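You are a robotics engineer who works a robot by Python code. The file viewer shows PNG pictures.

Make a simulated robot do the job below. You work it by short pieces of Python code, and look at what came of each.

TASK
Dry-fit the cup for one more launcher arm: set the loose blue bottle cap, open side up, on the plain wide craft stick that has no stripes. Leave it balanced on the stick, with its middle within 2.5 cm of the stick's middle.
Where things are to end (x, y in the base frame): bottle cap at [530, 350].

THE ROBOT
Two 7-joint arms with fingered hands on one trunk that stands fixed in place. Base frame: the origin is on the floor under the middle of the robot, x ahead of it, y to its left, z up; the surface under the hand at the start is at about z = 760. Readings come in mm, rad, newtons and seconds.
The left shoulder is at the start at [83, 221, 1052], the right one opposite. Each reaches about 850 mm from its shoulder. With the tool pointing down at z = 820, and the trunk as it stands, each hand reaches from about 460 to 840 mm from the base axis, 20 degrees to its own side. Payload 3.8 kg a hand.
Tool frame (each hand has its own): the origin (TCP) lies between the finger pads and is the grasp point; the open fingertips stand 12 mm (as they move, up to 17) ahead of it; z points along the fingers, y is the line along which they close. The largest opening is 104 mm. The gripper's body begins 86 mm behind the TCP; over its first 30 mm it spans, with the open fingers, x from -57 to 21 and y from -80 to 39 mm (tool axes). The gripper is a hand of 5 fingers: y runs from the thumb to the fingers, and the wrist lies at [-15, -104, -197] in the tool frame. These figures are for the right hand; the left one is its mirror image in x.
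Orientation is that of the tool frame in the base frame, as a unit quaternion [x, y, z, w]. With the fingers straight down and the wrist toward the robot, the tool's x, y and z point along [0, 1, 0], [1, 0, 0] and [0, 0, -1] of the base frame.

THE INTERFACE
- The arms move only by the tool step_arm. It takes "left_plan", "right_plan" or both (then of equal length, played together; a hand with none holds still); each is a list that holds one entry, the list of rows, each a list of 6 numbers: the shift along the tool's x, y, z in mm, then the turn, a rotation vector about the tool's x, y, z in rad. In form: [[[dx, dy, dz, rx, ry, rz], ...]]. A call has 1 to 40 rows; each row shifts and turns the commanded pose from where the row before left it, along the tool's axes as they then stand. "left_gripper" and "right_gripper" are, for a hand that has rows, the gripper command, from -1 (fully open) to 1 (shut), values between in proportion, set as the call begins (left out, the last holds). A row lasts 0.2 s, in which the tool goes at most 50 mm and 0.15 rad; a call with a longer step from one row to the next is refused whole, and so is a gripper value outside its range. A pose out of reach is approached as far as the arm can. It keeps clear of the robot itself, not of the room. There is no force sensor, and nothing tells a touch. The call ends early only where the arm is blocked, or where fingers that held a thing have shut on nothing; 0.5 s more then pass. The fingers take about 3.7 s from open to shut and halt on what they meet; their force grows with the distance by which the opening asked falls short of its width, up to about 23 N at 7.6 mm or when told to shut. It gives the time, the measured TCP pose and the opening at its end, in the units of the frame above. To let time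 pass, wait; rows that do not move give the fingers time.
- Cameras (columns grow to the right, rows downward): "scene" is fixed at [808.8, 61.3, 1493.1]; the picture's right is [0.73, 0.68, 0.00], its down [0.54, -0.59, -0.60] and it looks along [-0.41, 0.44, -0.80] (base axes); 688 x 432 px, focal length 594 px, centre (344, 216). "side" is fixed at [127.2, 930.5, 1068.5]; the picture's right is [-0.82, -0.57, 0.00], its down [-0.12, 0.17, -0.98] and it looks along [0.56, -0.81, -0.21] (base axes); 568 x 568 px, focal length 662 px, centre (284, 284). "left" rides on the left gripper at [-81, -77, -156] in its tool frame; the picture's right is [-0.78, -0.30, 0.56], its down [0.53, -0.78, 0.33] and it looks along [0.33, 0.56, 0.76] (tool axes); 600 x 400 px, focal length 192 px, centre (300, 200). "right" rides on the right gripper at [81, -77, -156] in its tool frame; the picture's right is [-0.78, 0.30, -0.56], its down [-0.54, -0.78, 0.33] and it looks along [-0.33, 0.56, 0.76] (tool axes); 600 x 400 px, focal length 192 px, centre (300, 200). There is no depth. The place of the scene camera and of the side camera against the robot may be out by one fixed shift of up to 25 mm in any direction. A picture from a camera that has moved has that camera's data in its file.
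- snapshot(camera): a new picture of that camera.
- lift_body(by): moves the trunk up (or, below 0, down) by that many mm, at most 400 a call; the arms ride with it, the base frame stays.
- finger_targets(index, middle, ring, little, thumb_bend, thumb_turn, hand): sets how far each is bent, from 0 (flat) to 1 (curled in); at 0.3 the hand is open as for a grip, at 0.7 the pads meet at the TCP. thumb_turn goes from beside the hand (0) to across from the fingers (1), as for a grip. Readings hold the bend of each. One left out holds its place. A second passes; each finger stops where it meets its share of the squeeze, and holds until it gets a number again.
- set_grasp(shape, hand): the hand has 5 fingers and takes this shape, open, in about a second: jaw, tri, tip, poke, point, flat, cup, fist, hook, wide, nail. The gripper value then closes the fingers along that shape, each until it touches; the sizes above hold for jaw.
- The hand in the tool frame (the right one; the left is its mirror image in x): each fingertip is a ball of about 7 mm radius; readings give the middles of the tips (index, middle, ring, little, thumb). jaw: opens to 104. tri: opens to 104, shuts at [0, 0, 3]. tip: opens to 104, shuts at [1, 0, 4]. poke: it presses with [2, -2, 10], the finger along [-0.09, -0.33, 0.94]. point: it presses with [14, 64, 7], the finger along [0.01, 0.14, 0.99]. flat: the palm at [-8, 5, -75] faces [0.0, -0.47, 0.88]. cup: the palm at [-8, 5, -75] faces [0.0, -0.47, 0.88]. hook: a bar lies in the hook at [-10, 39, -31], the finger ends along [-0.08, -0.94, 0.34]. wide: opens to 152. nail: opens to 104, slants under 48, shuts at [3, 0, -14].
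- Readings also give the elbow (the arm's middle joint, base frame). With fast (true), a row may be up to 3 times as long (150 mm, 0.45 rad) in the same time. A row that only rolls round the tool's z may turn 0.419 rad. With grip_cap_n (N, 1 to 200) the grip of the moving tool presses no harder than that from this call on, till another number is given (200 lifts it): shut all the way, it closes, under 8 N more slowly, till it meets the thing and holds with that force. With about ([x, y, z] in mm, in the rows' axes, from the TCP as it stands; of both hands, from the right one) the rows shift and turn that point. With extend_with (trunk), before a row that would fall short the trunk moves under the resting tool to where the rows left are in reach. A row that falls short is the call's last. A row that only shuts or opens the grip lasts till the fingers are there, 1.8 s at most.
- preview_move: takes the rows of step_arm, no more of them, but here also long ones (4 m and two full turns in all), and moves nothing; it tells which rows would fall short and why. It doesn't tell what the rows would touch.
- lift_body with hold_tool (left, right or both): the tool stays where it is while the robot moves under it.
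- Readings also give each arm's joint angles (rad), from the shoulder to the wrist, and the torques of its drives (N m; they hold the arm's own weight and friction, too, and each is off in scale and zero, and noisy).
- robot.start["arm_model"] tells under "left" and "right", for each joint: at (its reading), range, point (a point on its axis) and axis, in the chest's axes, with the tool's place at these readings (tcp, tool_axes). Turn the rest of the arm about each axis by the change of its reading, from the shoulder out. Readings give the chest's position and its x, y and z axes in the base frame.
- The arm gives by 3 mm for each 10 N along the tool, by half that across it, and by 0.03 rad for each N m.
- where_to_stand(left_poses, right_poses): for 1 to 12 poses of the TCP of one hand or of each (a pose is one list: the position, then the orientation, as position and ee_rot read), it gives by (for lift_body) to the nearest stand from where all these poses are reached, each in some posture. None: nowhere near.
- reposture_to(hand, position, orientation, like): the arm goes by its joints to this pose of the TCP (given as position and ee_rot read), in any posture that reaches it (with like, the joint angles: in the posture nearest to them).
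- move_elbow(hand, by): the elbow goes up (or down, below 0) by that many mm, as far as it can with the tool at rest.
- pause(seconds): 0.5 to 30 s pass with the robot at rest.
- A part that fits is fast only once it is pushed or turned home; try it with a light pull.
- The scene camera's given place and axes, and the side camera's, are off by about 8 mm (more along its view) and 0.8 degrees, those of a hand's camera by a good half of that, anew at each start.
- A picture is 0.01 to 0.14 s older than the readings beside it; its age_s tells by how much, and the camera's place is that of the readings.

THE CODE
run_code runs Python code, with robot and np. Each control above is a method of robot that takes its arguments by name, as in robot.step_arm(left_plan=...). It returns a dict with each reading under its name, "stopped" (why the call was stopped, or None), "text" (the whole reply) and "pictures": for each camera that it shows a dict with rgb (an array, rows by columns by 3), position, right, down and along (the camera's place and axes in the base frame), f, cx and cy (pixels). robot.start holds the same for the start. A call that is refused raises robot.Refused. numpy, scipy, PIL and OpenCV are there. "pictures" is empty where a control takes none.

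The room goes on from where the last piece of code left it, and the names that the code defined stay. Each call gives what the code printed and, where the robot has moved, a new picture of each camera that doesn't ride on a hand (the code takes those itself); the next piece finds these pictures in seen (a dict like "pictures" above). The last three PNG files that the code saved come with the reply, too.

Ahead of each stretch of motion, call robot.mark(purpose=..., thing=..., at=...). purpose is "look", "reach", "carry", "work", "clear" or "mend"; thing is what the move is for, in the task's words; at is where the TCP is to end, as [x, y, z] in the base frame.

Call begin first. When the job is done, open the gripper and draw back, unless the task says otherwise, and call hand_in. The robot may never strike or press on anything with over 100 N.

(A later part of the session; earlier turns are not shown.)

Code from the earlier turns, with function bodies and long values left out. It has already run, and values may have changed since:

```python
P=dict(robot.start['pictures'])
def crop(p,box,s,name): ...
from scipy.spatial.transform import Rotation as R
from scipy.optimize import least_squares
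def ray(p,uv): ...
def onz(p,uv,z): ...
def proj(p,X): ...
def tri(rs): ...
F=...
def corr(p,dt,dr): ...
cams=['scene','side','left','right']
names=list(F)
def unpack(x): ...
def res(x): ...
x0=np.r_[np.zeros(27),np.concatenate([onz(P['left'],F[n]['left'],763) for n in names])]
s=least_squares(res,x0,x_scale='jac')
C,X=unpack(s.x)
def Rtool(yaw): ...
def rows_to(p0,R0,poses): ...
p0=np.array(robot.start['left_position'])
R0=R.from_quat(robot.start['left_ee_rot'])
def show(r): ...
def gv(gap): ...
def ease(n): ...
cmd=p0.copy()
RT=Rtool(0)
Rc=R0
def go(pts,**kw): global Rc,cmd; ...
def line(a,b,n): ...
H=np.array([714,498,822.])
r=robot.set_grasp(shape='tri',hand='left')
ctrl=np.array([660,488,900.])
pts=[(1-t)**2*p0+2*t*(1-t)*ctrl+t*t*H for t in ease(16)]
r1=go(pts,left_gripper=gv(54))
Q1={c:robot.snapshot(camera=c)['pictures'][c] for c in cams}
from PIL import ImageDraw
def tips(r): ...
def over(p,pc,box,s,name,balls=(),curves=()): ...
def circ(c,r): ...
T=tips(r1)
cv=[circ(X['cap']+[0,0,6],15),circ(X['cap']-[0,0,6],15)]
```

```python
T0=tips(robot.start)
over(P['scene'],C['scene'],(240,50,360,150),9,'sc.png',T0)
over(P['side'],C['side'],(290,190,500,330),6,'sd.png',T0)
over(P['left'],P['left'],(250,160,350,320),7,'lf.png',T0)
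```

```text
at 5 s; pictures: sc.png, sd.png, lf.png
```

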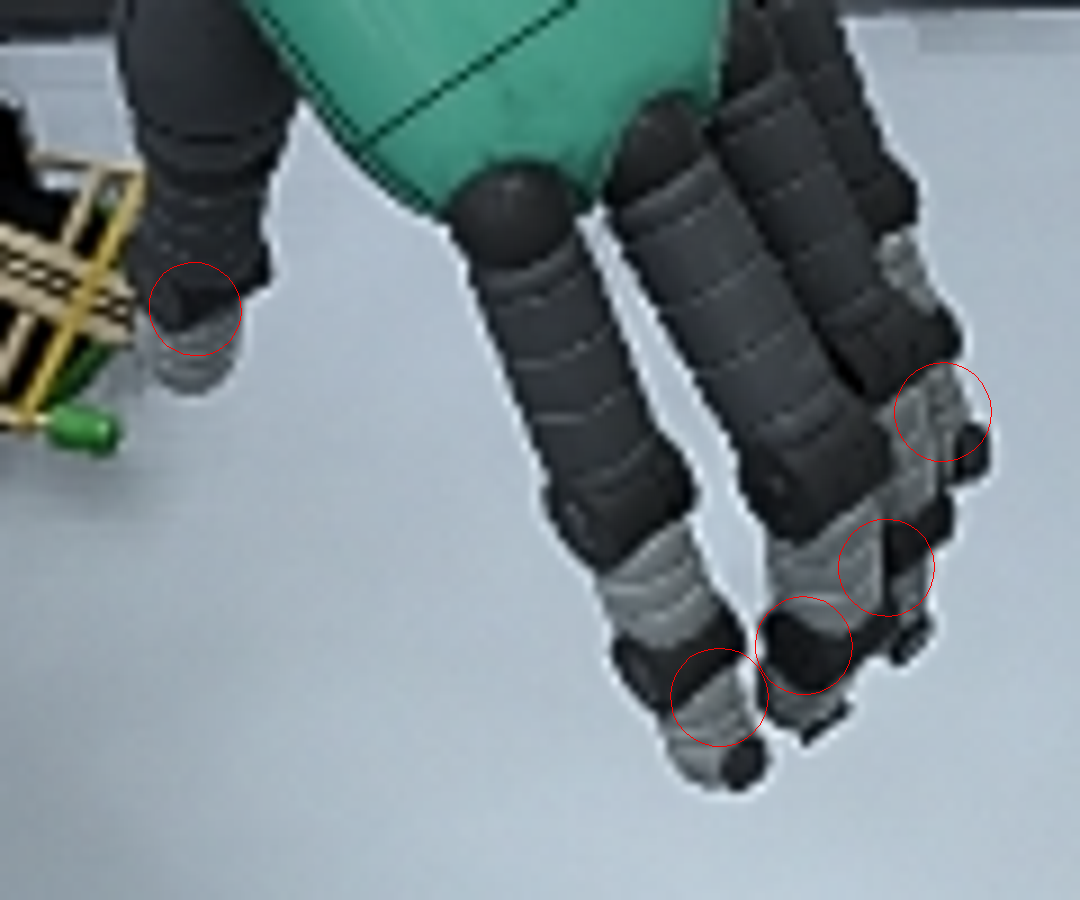

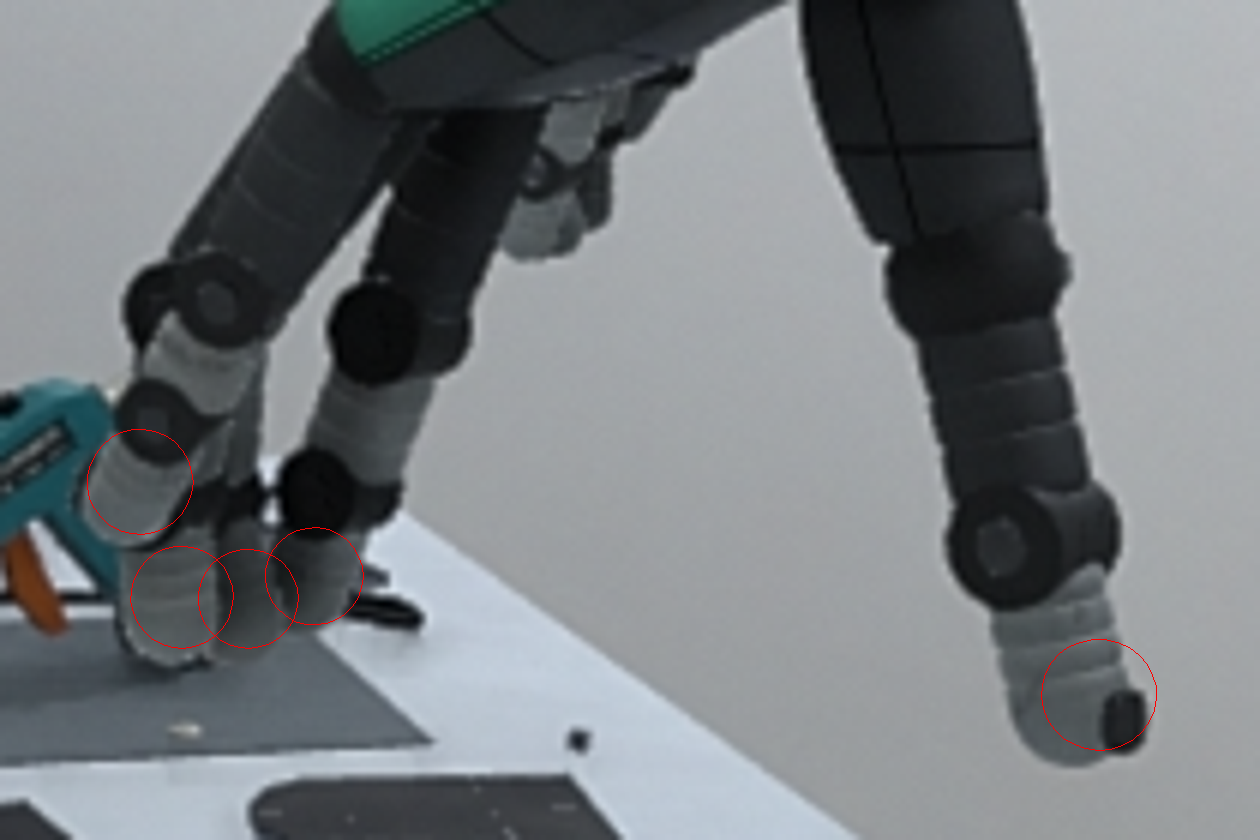

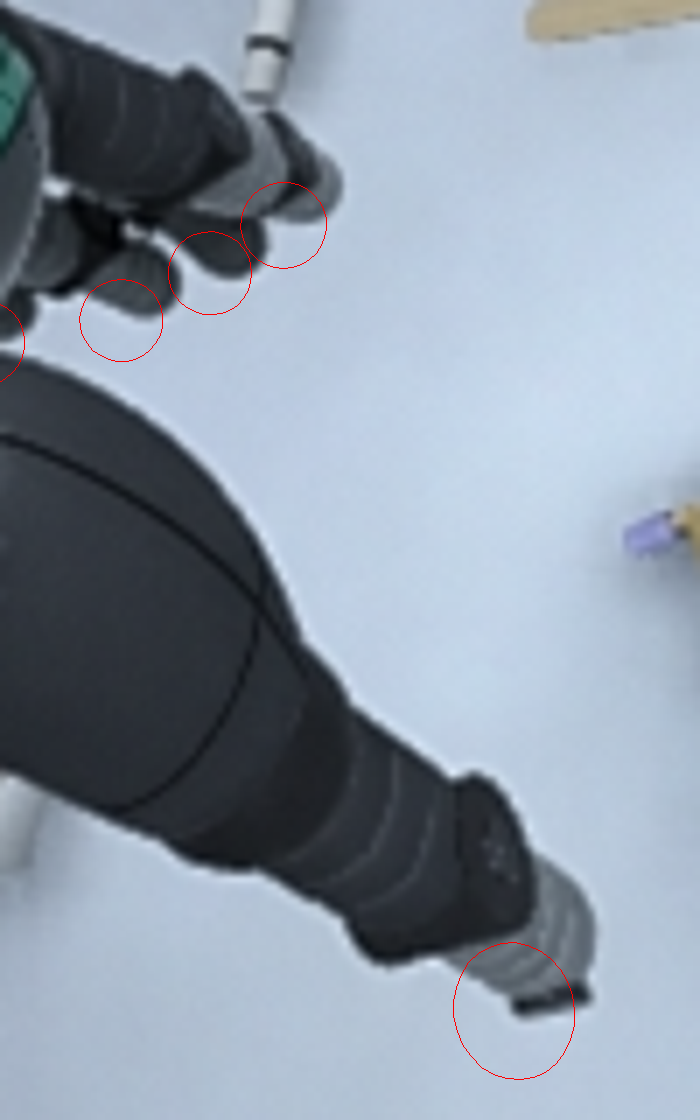

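```python
CT={'left':np.array([-81,-77,-156.]),'right':np.array([81,-77,-156.])}
def camR(p): return R.from_matrix(np.c_[p['right'],p['down'],p['along']])
CR={'left':RT.inv()*R.concatenate([camR(P['left']),camR(Q1['left'])]).mean(),'right':RT.inv()*camR(P['right'])}
V={'l0':('left',robot.start,P['left']),'l1':('left',r1,Q1['left']),'r0':('right',robot.start,P['right'])}
G={n:{ {'left':'l0','right':'r0'}.get(c,c):u for c,u in f.items()} for n,f in F.items()}
G['cap']['l1']=(260+500/8,170+599/8);G['cap']['scene']=(480+361/9,235+539/9);G['cap']['side']=(10+431/8,330+678/8)
G['sf']['l1']=(1048/2,760/2)
G['mk']={'scene':(270+785/4,230+171/4),'l0':(250+281/7,110+327/7),'l1':(736/2,603/2),'r0':(110/2,82/2)}
G['pen']={'l1':(706/2,224/2),'r0':(414/2,95/2),'side':(10+467/8,330+235/8),'l0':(296.5,90)}
SIG={('sf','l1'):2.5,('mk','scene'):1.5,('pen','l0'):1}
TO=[('l1',4,'scene',(480+210/9,235+262/9)),('l1',0,'scene',(480+590/9,235+583/9)),('l1',1,'scene',(480+660/9,235+507/9)),
('l1',1,'side',(10+240/8,330+270/8)),('l1',0,'side',(10+352/8,330+230/8)),('l1',4,'side',(10+622/8,330+342/8)),
('l1',0,'l1',(260+335/8,170+253/8)),('l1',1,'l1',(260+236/8,170+318/8)),('l1',4,'l1',(260+458/8,170+772/8)),
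('l0',4,'scene',(240+190/9,50+347/9)),('l0',0,'scene',(240+714/9,50+738/9)),('l0',1,'scene',(240+803/9,50+686/9)),
('l0',4,'side',(290+1072/6,190+708/6)),('l0',0,'side',(290+312/6,190+580/6)),('l0',2,'side',(290+170/6,190+614/6)),('l0',3,'side',(290+128/6,190+497/6)),
('l0',0,'l0',(250+303/7,160+183/7)),('l0',1,'l0',(250+229/7,160+240/7)),('l0',2,'l0',(250+143/7,160+279/7)),('l0',4,'l0',(250+535/7,160+928/7))]
def solve():
    ns=list(G);vs=list(V)
    def unp(x):
        sh=x[:3];C={};Hs={}
        for i,c in enumerate(['scene','side']):
            v=x[3+6*i:9+6*i];C[c]=corr(P[c],v[:3]+sh,v[3:])
        for j,k in enumerate(vs):
            h,r,p=V[k];i=2 if h=='left' else 3;e=x[3+6*i:9+6*i];v=x[27+6*j:33+6*j]
            t=np.array(r[h+'_position'])+v[:3];Rh=R.from_rotvec(v[3:])*R.from_quat(r[h+'_ee_rot'])
            M=(Rh*R.from_rotvec(e[3:])*CR[h]).as_matrix()
            C[k]=dict(p,position=t+Rh.apply(CT[h]+e[:3]),right=M[:,0],down=M[:,1],along=M[:,2]);Hs[k]=(t,Rh)
        o=27+6*len(vs)
        return C,Hs,{n:x[o+3*i:o+3+3*i] for i,n in enumerate(ns)}
    def rs(x,pr=False):
        C,Hs,X=unp(x);r=list(x[:3]/14)
        for i in range(4):
            v=x[3+6*i:9+6*i];s=1 if i<2 else .55
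            r+=list(v[:3]/(6*s))+list(v[3:]/(0.01*s))
        for j,k in enumerate(vs):
            h,rd,p=V[k];v=x[27+6*j:33+6*j];t,Rh=Hs[k]
            r+=list(v[:3]/.8)+list(v[3:]/.002)+list((t+Rh.apply(CT[h])-p['position'])/1.0)
        for n in ns:
            for c,u in G[n].items():
                e=proj(C[c],X[n])-u;r+=list(e/SIG.get((n,c),.5))
                if pr and abs(e).max()>1: print(n,c,e)
        for k,i,c,u in TO:
            t,Rh=Hs[k];e=proj(C[c],t+Rh.apply(V[k][1][V[k][0]+'_fingertips'][i]))-u;r+=list(e/1.0)
            if pr and abs(e).max()>1: print(k,i,c,e)
        r+=[(X['sn'][2]-X['sf'][2])/.3,(X['sn'][2]-X['st'][2])/.5,(X['cap'][2]-X['sn'][2]-4.2)/.6,(X['red'][2]-X['sn'][2]-4.5)/1,(X['sn'][2]-761.5)/5]
        return np.array(r)
    x0=np.r_[np.zeros(27+6*len(vs)),np.concatenate([onz(P['left'],G[n]['l0'],763) for n in ns])]
    s=least_squares(rs,x0,x_scale='jac');rs(s.x,True);print(s.cost,s.x[:3],s.x[3:27+6*len(vs)].reshape(-1,6))
    sd=np.sqrt(np.diag(np.linalg.inv(s.jac.T@s.jac)));print('sd',sd[27+6*len(vs):][:9])
    return unp(s.x)
C,Hs,X=solve();print(X,(X['sn']+X['sf'])/2,np.linalg.norm(X['sn']-X['sf']));print({k:v[0] for k,v in Hs.items()})
```

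```text
sf r0 [ 1.008 -0.5  ]
sf l1 [-2.301  6.927]
mk scene [-0.141  1.038]
l1 1 side [ 0.484 -1.237]
l0 0 side [-1.512  1.413]
36.770454603282566 [  4.274 -11.533 -12.851] [[-0.854 -1.948 -4.341 -0.001  0.002 -0.001]
 [ 1.639 -0.17   1.98   0.004  0.004  0.007]
 [ 2.246 -4.872 -2.829 -0.001  0.     0.   ]
 [ 3.909 -0.442 -4.764 -0.002  0.003 -0.001]
 [ 1.112 -0.591  0.177  0.    -0.001  0.001]
 [-0.026 -0.069 -1.117  0.     0.001 -0.001]
 [-0.1    0.188 -0.208  0.    -0.001  0.   ]]
sd [0.848 0.886 0.817 0.726 0.75  0.808 0.816 0.783 0.83 ]
{'sn': array([485.415, 284.281, 760.871]), 'sf': array([564.274, 412.364, 760.805]), 'cap': array([713.779, 505.499, 765.492]), 'red': array([647.506, 188.245, 766.207]), 'sq1': array([667.468, 287.876, 763.695]), 'sq2': array([703.114, 252.309, 763.498]), 'st': array([507.526, 226.577, 760.806]), 'c2': array([443.448, 126.28 , 775.182]), 'mk': array([641.056, 480.33 , 770.019]), 'pen': array([868.3  , 381.792, 763.826])} [524.844 348.322 760.838] 150.41292389033578
{'l0': array([357.912, 434.009, 933.977]), 'l1': array([714.974, 496.331, 821.583]), 'r0': array([491.1  ,  88.888, 939.092])}
at 5 s; pictures: none, as the robot has not moved
```

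```python
robot.mark(purpose='reach',thing='loose blue bottle cap',at=[713.8,505.5,772.5])
a=cmd.copy();b=np.array([712.8,507.1,772.7]);ctrl=np.array([712.8,507.1,802.])
r2=go([(1-t)**2*a+2*t*(1-t)*ctrl+t*t*b for t in ease(7)],left_gripper=gv(44));show(r2)
def snap(): return {c:robot.snapshot(camera=c)['pictures'][c] for c in cams}
Q2=snap()
def lcam(r,p):
    Rh=camR(p)*CR['left'].inv()
    t=.6*np.array(r['left_position'])+.4*(p['position']-Rh.apply(CT['left']))
    t1,R1=Hs['l1'];D=Rh*R1.inv();c=C['l1']
    return dict(p,position=t+D.apply(c['position']-t1),right=D.apply(c['right']),down=D.apply(c['down']),along=D.apply(c['along'])),t,Rh
lc,t,Rh=lcam(r2,Q2['left']);print(t,(Rh*RT.inv()).as_rotvec())
T=t+Rh.apply(r2['left_fingertips']);print(T)
cv=[circ(X['cap']+[0,0,5.7],15),circ(X['cap']-[0,0,5.7],15)]
over(Q2['scene'],C['scene'],(470,245,590,335),9,'sc.png',T[[0,1,4]],cv)
over(Q2['side'],C['side'],(10,360,150,450),8,'sd.png',T[[0,1,4]],cv)
over(Q2['left'],lc,(260,180,390,290),8,'lf.png',T[[0,1,4]],cv)
```

```text
stopped None
clock 6.4
left_position [714.4, 506.3, 772.9]
left_ee_rot [0.707, 0.707, 0.0, 0.0]
left_finger_gap 43.5
left_bend [0.53, 0.53, 0.95, 0.96, 0.54, 1.0]
left_fingertips [[-7.7, 29.2, 4.4], [8.8, 29.3, 4.0], [25.2, -6.7, -55.0], [35.3, -8.3, -61.5], [-0.3, -30.2, 3.0]]
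left_joint angles [-1.157, 2.45, 0.529, 0.579, 2.827, -0.635, -0.571]
left_joint torques [16.14, 2.17, 2.8, -4.95, 0.2, 0.57, 0.03]
left_elbow [319.7, 394.6, 1062.7]
chest position [45.2, -0.3, 1061.5]
[714.648 506.411 773.16 ] [ 0.001 -0.001 -0.001]
[[743.846 498.692 768.782]
 [743.959 515.191 769.197]
 [707.913 531.568 828.175]
 [706.314 541.663 834.682]
 [684.451 506.137 770.129]]
at 6 s; pictures: scene, side, sc.png, sd.png, lf.png
```

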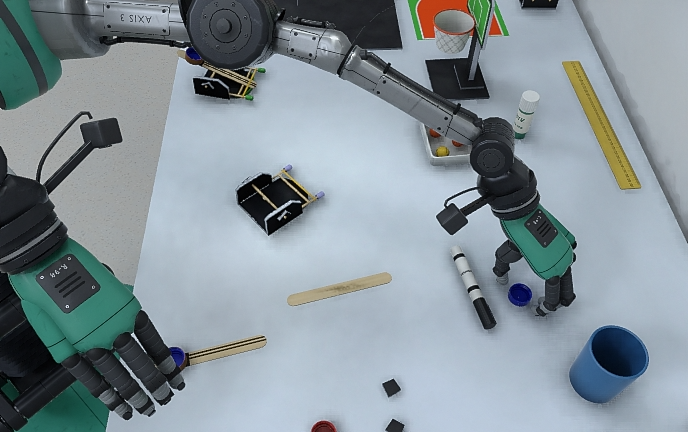

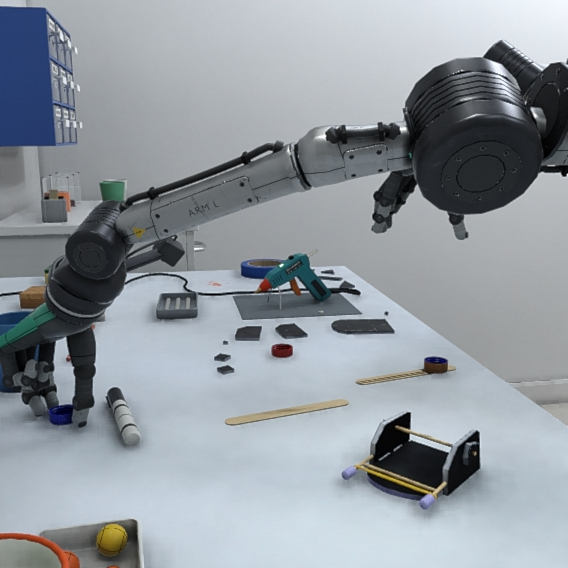

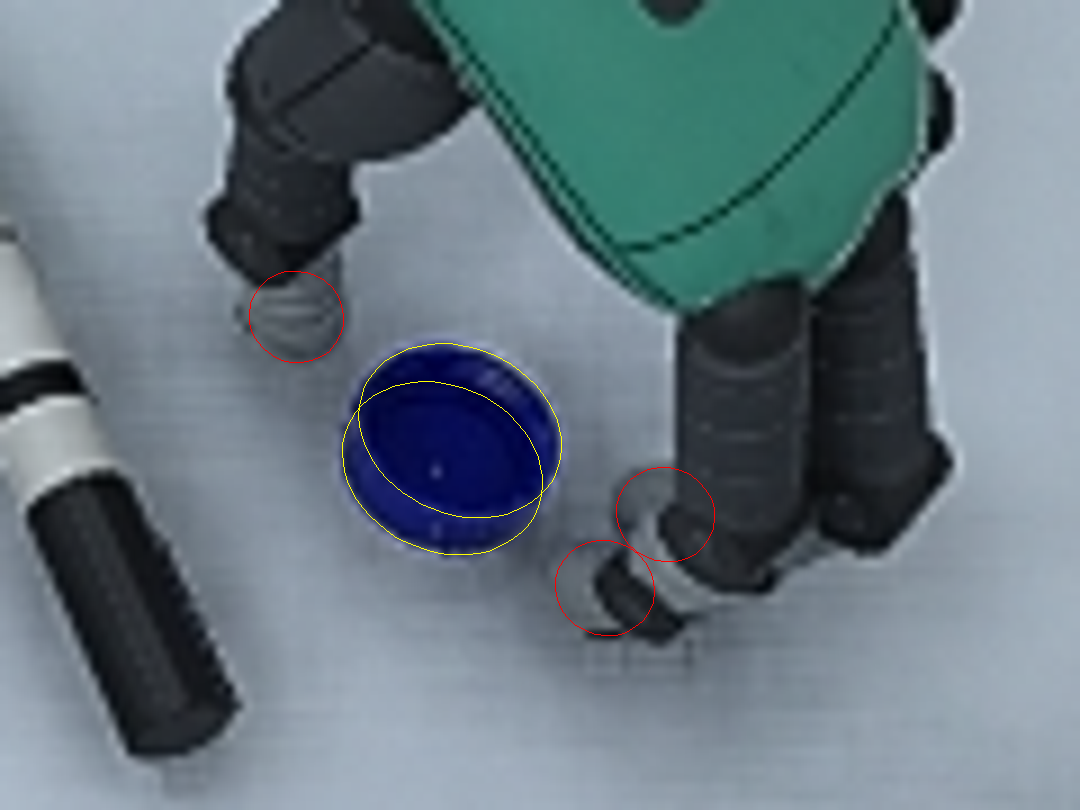

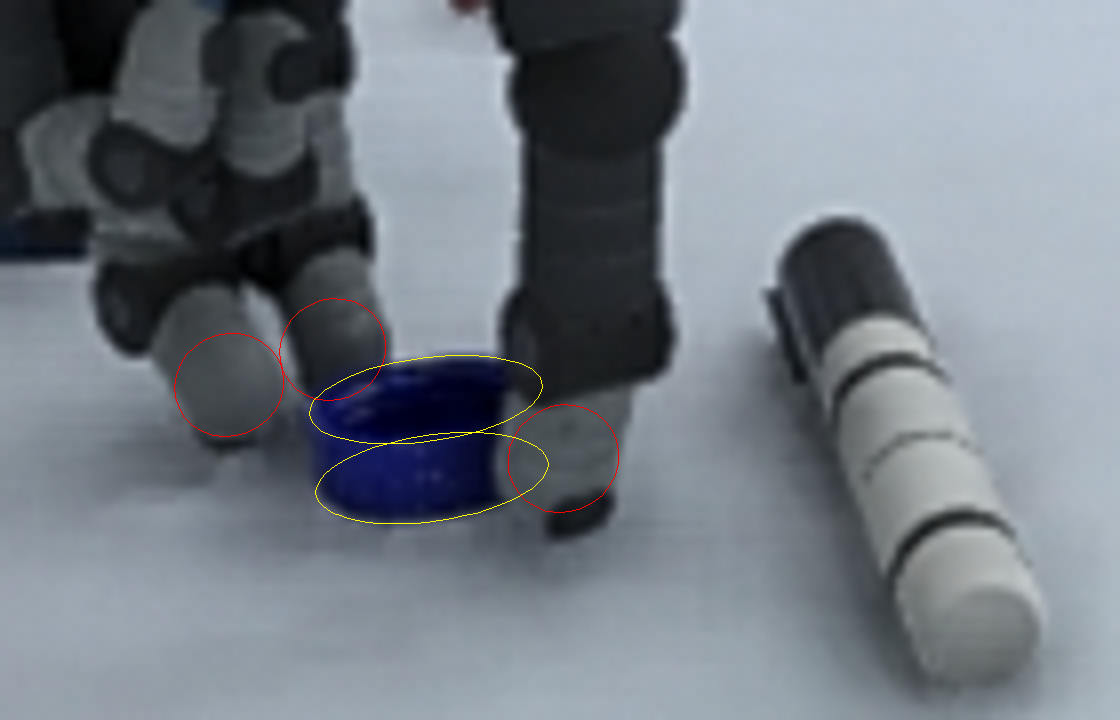

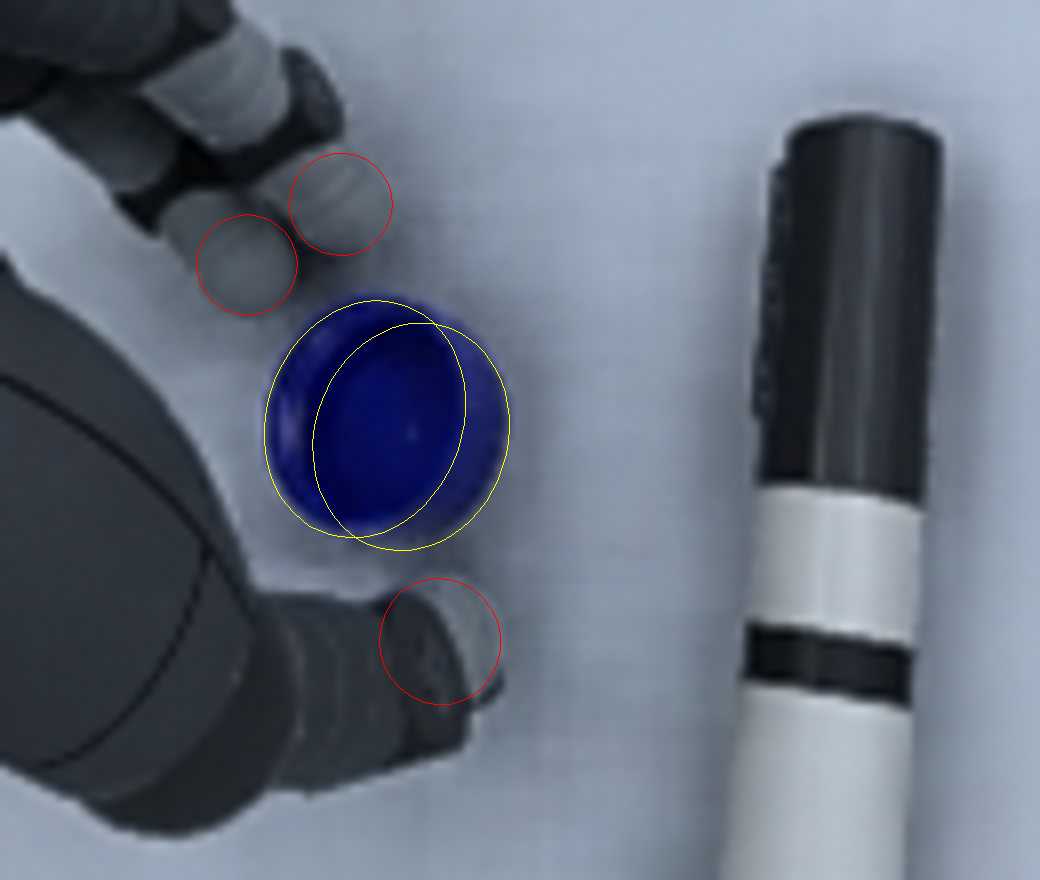

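```python
b=cmd+[-.3,-.6,-1.1]
r3=go([b,b,b,b,b],left_gripper=1,grip_cap_n=6);show(r3)
def look(r,boxes,cv):
    Q=snap();lc,t,Rh=lcam(r,Q['left']);print(t,(Rh*RT.inv()).as_rotvec())
    T=t+Rh.apply(r['left_fingertips']);print(T[[0,1,4]])
    over(Q['scene'],C['scene'],boxes[0],8,'sc.png',T[[0,1,4]],cv)
    over(Q['side'],C['side'],boxes[1],8,'sd.png',T[[0,1,4]],cv)
    over(Q['left'],lc,boxes[2],7,'lf.png',T[[0,1,4]],cv)
    return Q,lc,t,Rh
Q3,lc3,t3,Rh3=look(r3,[(470,245,590,335),(10,360,150,450),(260,180,390,290)],cv)
```

```text
stopped None
clock 7.9
left_position [713.7, 504.2, 773.0]
left_ee_rot [0.707, 0.707, 0.0, 0.0]
left_finger_gap 24.9
left_bend [0.6, 0.61, 0.97, 0.98, 0.61, 1.0]
left_fingertips [[-7.8, 19.8, 4.4], [9.1, 18.3, 3.5], [24.6, -7.4, -57.4], [35.5, -7.6, -65.0], [0.1, -19.6, 2.8]]
left_joint angles [-1.15, 2.447, 0.524, 0.599, 2.82, -0.625, -0.564]
left_joint torques [15.98, 0.92, 2.88, -4.45, 0.3, 0.62, -0.06]
left_elbow [320.1, 399.7, 1061.4]
chest position [45.2, -0.3, 1061.5]
[713.861 504.988 772.176] [ 0.    -0.001  0.001]
[[733.679 497.219 767.801]
 [732.153 514.117 768.705]
 [694.265 505.06  769.348]]
at 8 s; pictures: scene, side, sc.png, sd.png, lf.png
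```

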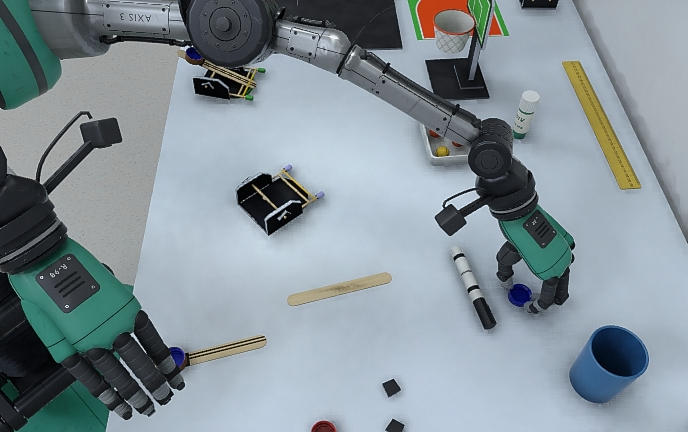

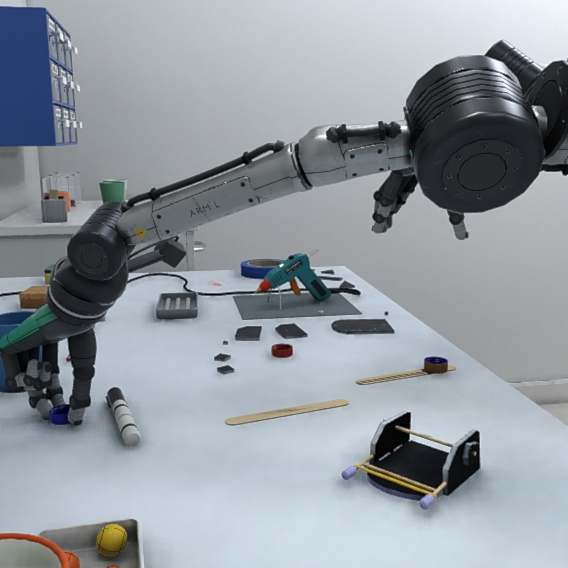

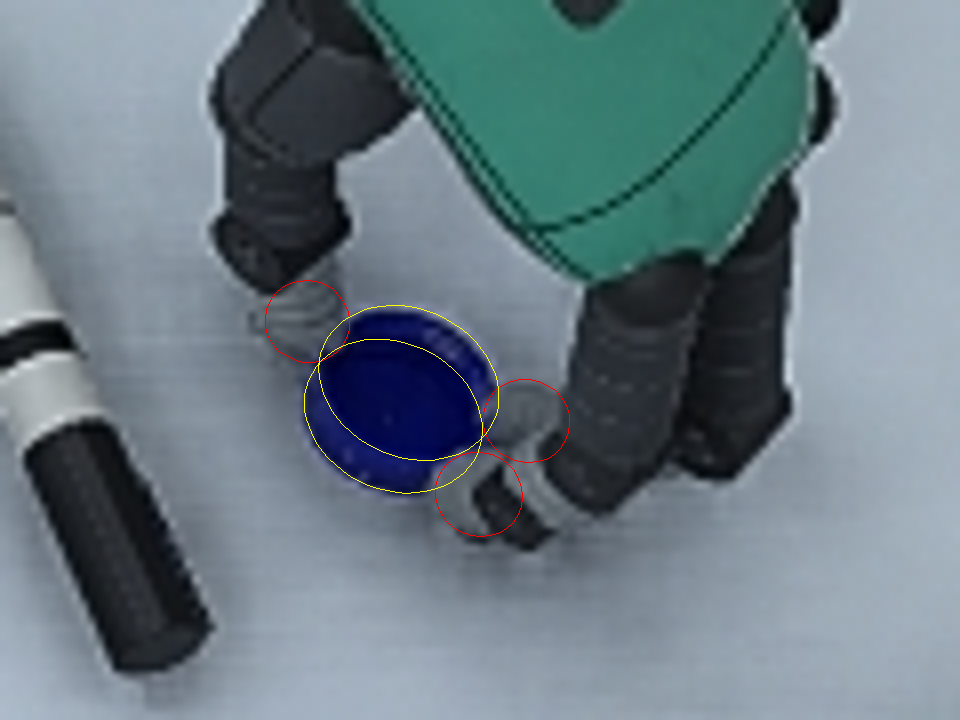

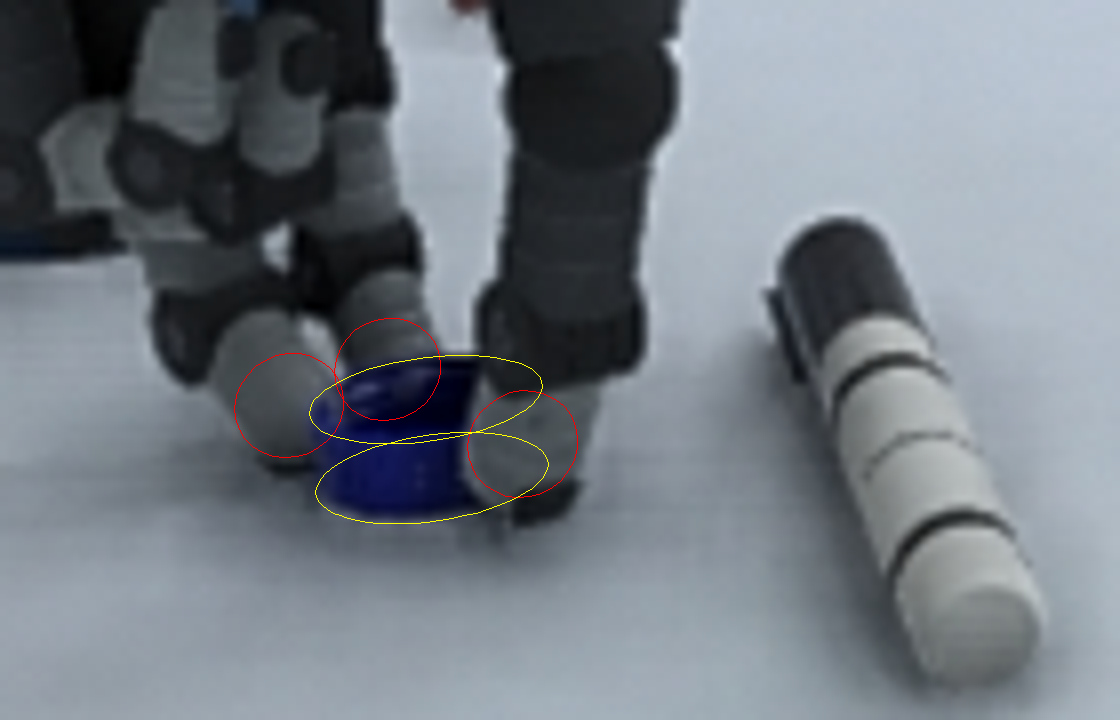

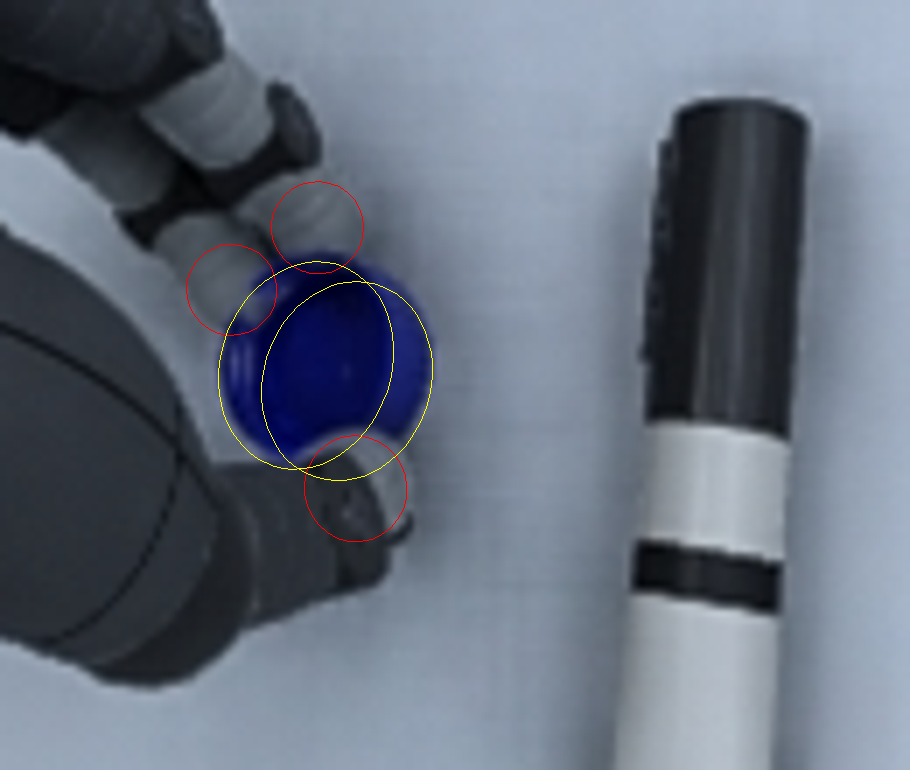

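```python
robot.mark(purpose='carry',thing='loose blue bottle cap',at=[524.8,348.3,773.8])
a=cmd.copy();b=np.array([523.6,349.,790.]);c1=a+[0,0,85];c2=b+[0,0,45]
pts=[(1-t)**3*a+3*t*(1-t)**2*c1+3*t*t*(1-t)*c2+t**3*b for t in ease(16)]
print(np.linalg.norm(np.diff(np.vstack([a,pts]),axis=0),axis=1))
pv=robot.preview_move(left_plan=[rows_to(cmd,Rc,[(q,RT) for q in pts])]);print(pv['text'])
if 'every row is in reach' in pv['text']:
    r4=go(pts);show(r4)
    M=(X['sn']+X['sf'])/2;u=(X['sf']-X['sn']);u/=np.linalg.norm(u);n=np.array([-u[1],u[0],0])
    th=np.linspace(-np.pi/2,np.pi/2,15)
    e=np.outer(66+9*np.cos(th),u)+np.outer(9*np.sin(th),n);stick=M+np.vstack([e,-e,e[:1]])
    cc=np.array(r4['left_position'])+X['cap']-t3
    BX=[(275,225,405,325),(215,360,360,440),(260,180,410,310)]
    Q4,lc4,t4,Rh4=look(r4,BX,[stick,circ(cc+[0,0,5.7],15),circ(cc-[0,0,5.7],15)])
```

```text
[ 2.421  6.895 10.753 14.796 20.067 26.342 32.1   35.57  35.587 32.007
 25.739 18.407 11.774  6.987  3.866  1.292]
every row is in reach
left fingertips at the last pose, as now bent (base frame): [[545.0, 339.0, 787.0], [544.0, 356.0, 787.0], [518.0, 372.0, 849.0], [517.0, 383.0, 856.0], [506.0, 347.0, 788.0]]
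stopped None
clock 11.8
left_position [524.5, 346.3, 790.8]
left_ee_rot [0.707, 0.707, 0.001, 0.0]
left_finger_gap 24.4
left_bend [0.6, 0.61, 1.0, 1.0, 0.61, 1.0]
left_fingertips [[-8.5, 19.3, 5.0], [8.0, 18.3, 3.7], [23.9, -3.7, -66.0], [36.8, -5.2, -70.9], [0.1, -19.6, 2.8]]
left_joint angles [-0.175, 2.257, -0.07, 2.063, 1.065, -0.353, 1.257]
left_joint torques [9.13, 7.36, 5.29, -2.66, -0.2, 0.24, -0.04]
left_elbow [185.6, 445.5, 1206.1]
chest position [44.9, -0.2, 1062.0]
[525.295 347.135 791.037] [ 0.002 -0.002 -0.001]
[[544.598 338.635 786.049]
 [543.605 355.133 787.382]
 [505.7   347.251 788.206]]
at 12 s; pictures: scene, side, sc.png, sd.png, lf.png
```

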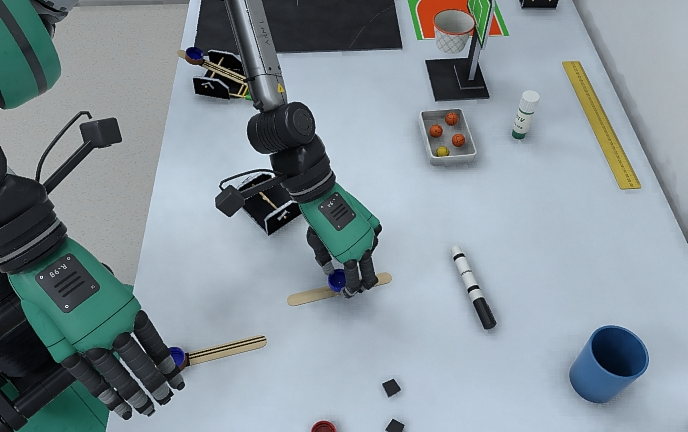

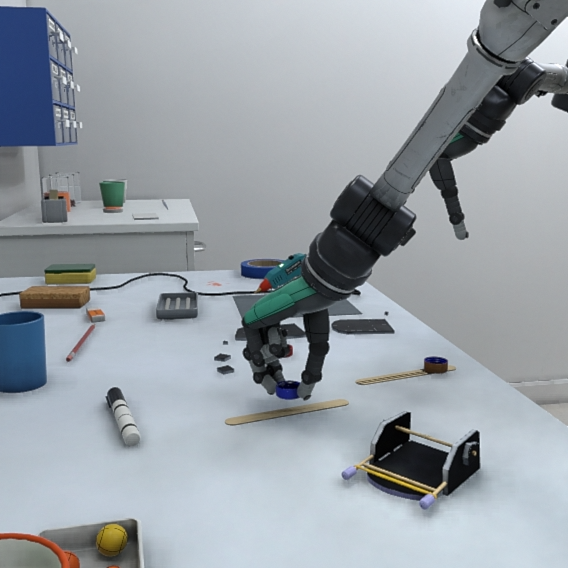

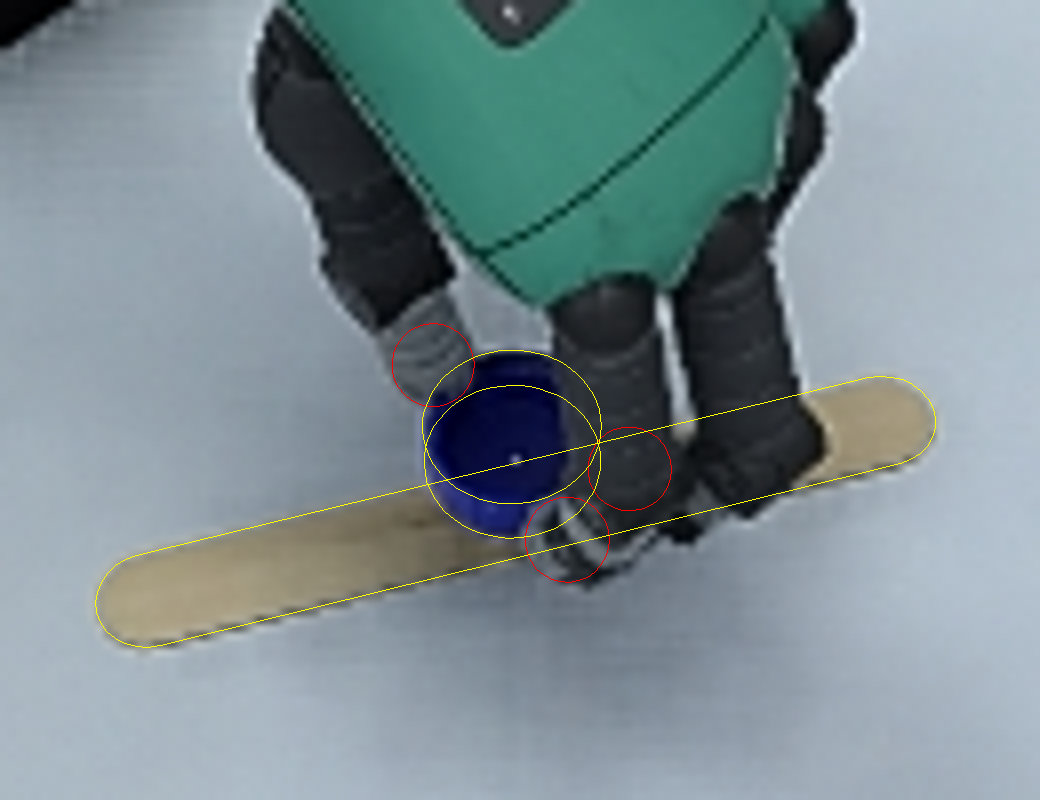

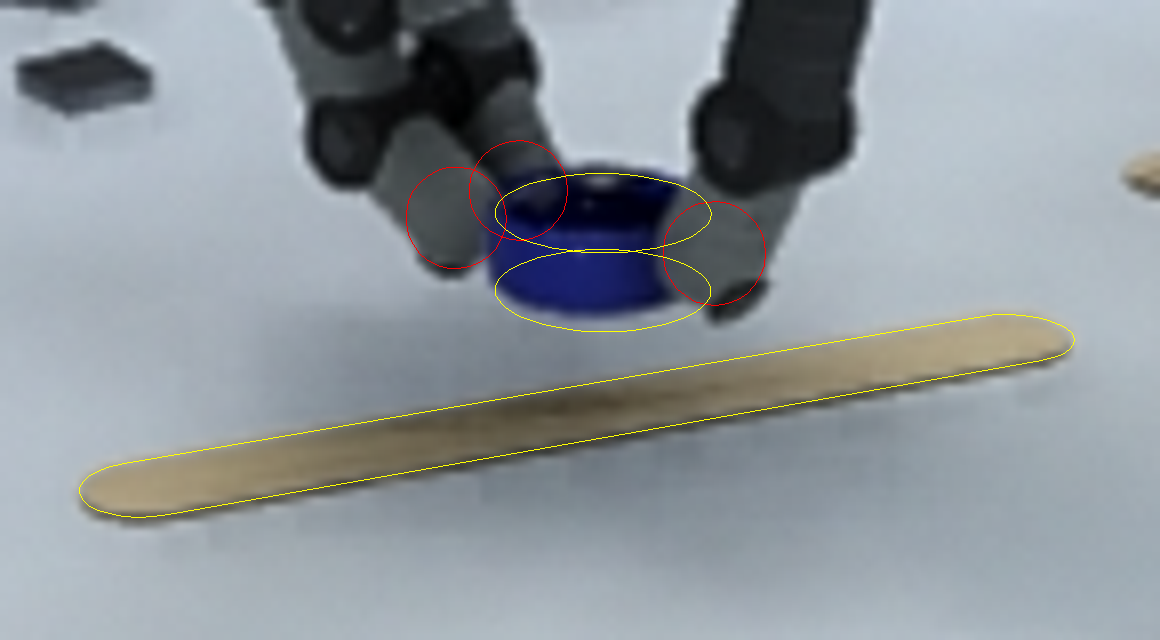

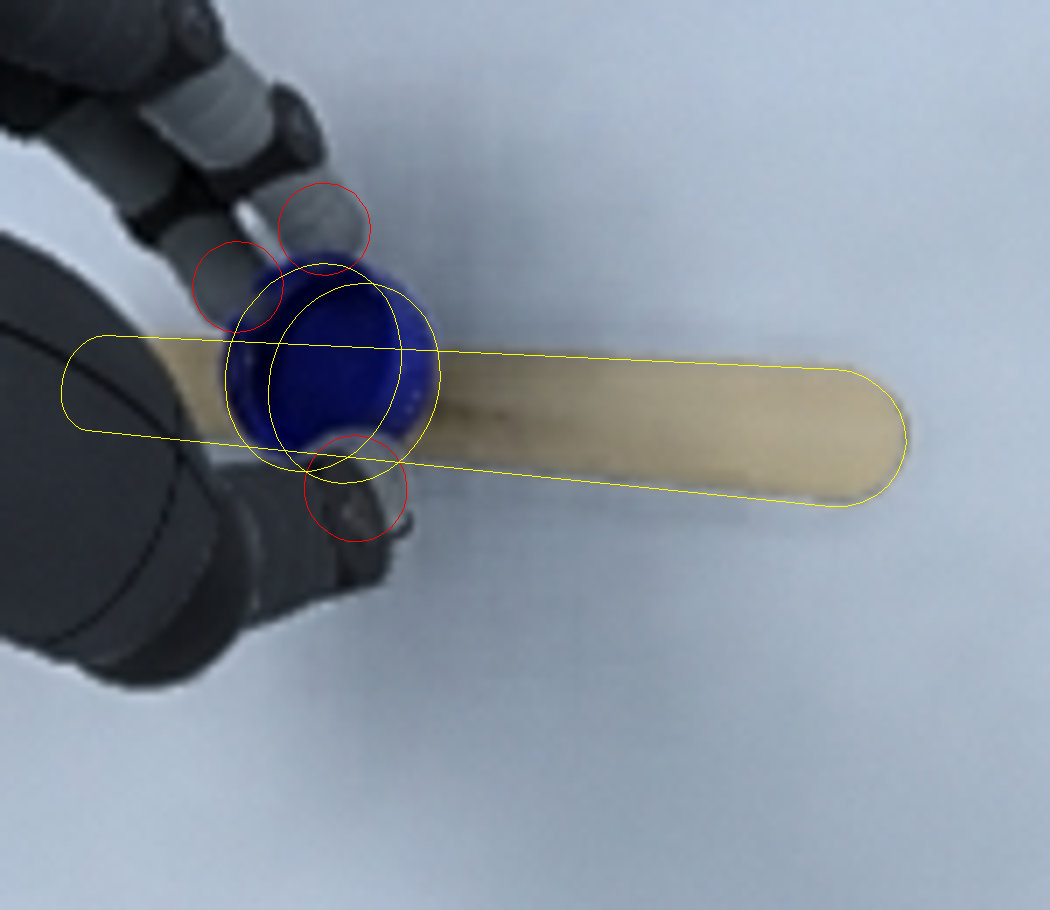

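```python
robot.mark(purpose='carry',thing='loose blue bottle cap',at=[524.7,348.8,772.8])
a=cmd.copy();b=a+[-.7,1.9,-18.2];ctrl=b+[0,0,10]
r5=go([(1-t)**2*a+2*t*(1-t)*ctrl+t*t*b for t in ease(5)]);show(r5)
cc=M+[0,0,5.7];cv=[stick,circ(cc+[0,0,5.7],15),circ(cc-[0,0,5.7],15)]
Q5,lc5,t5,Rh5=look(r5,BX,cv)
```

```text
stopped None
clock 12.9
left_position [525.2, 349.1, 772.7]
left_ee_rot [0.707, 0.707, 0.001, 0.0]
left_finger_gap 24.5
left_bend [0.6, 0.62, 1.0, 1.0, 0.61, 1.0]
left_fingertips [[-9.2, 19.3, 3.3], [8.3, 18.4, 2.7], [23.9, -3.7, -66.0], [36.8, -5.2, -70.9], [0.5, -19.8, 3.0]]
left_joint angles [-0.237, 2.192, -0.03, 2.046, 0.979, -0.382, 1.283]
left_joint torques [9.67, 7.26, 5.38, -1.71, -0.28, 0.09, 0.0]
left_elbow [190.6, 460.6, 1185.3]
chest position [44.9, -0.2, 1062.0]
[525.567 349.322 772.475] [ 0.002 -0.001 -0.001]
[[544.862 340.106 769.189]
 [543.98  357.606 769.815]
 [505.772 349.848 769.447]]
at 13 s; pictures: scene, side, sc.png, sd.png, lf.png
```

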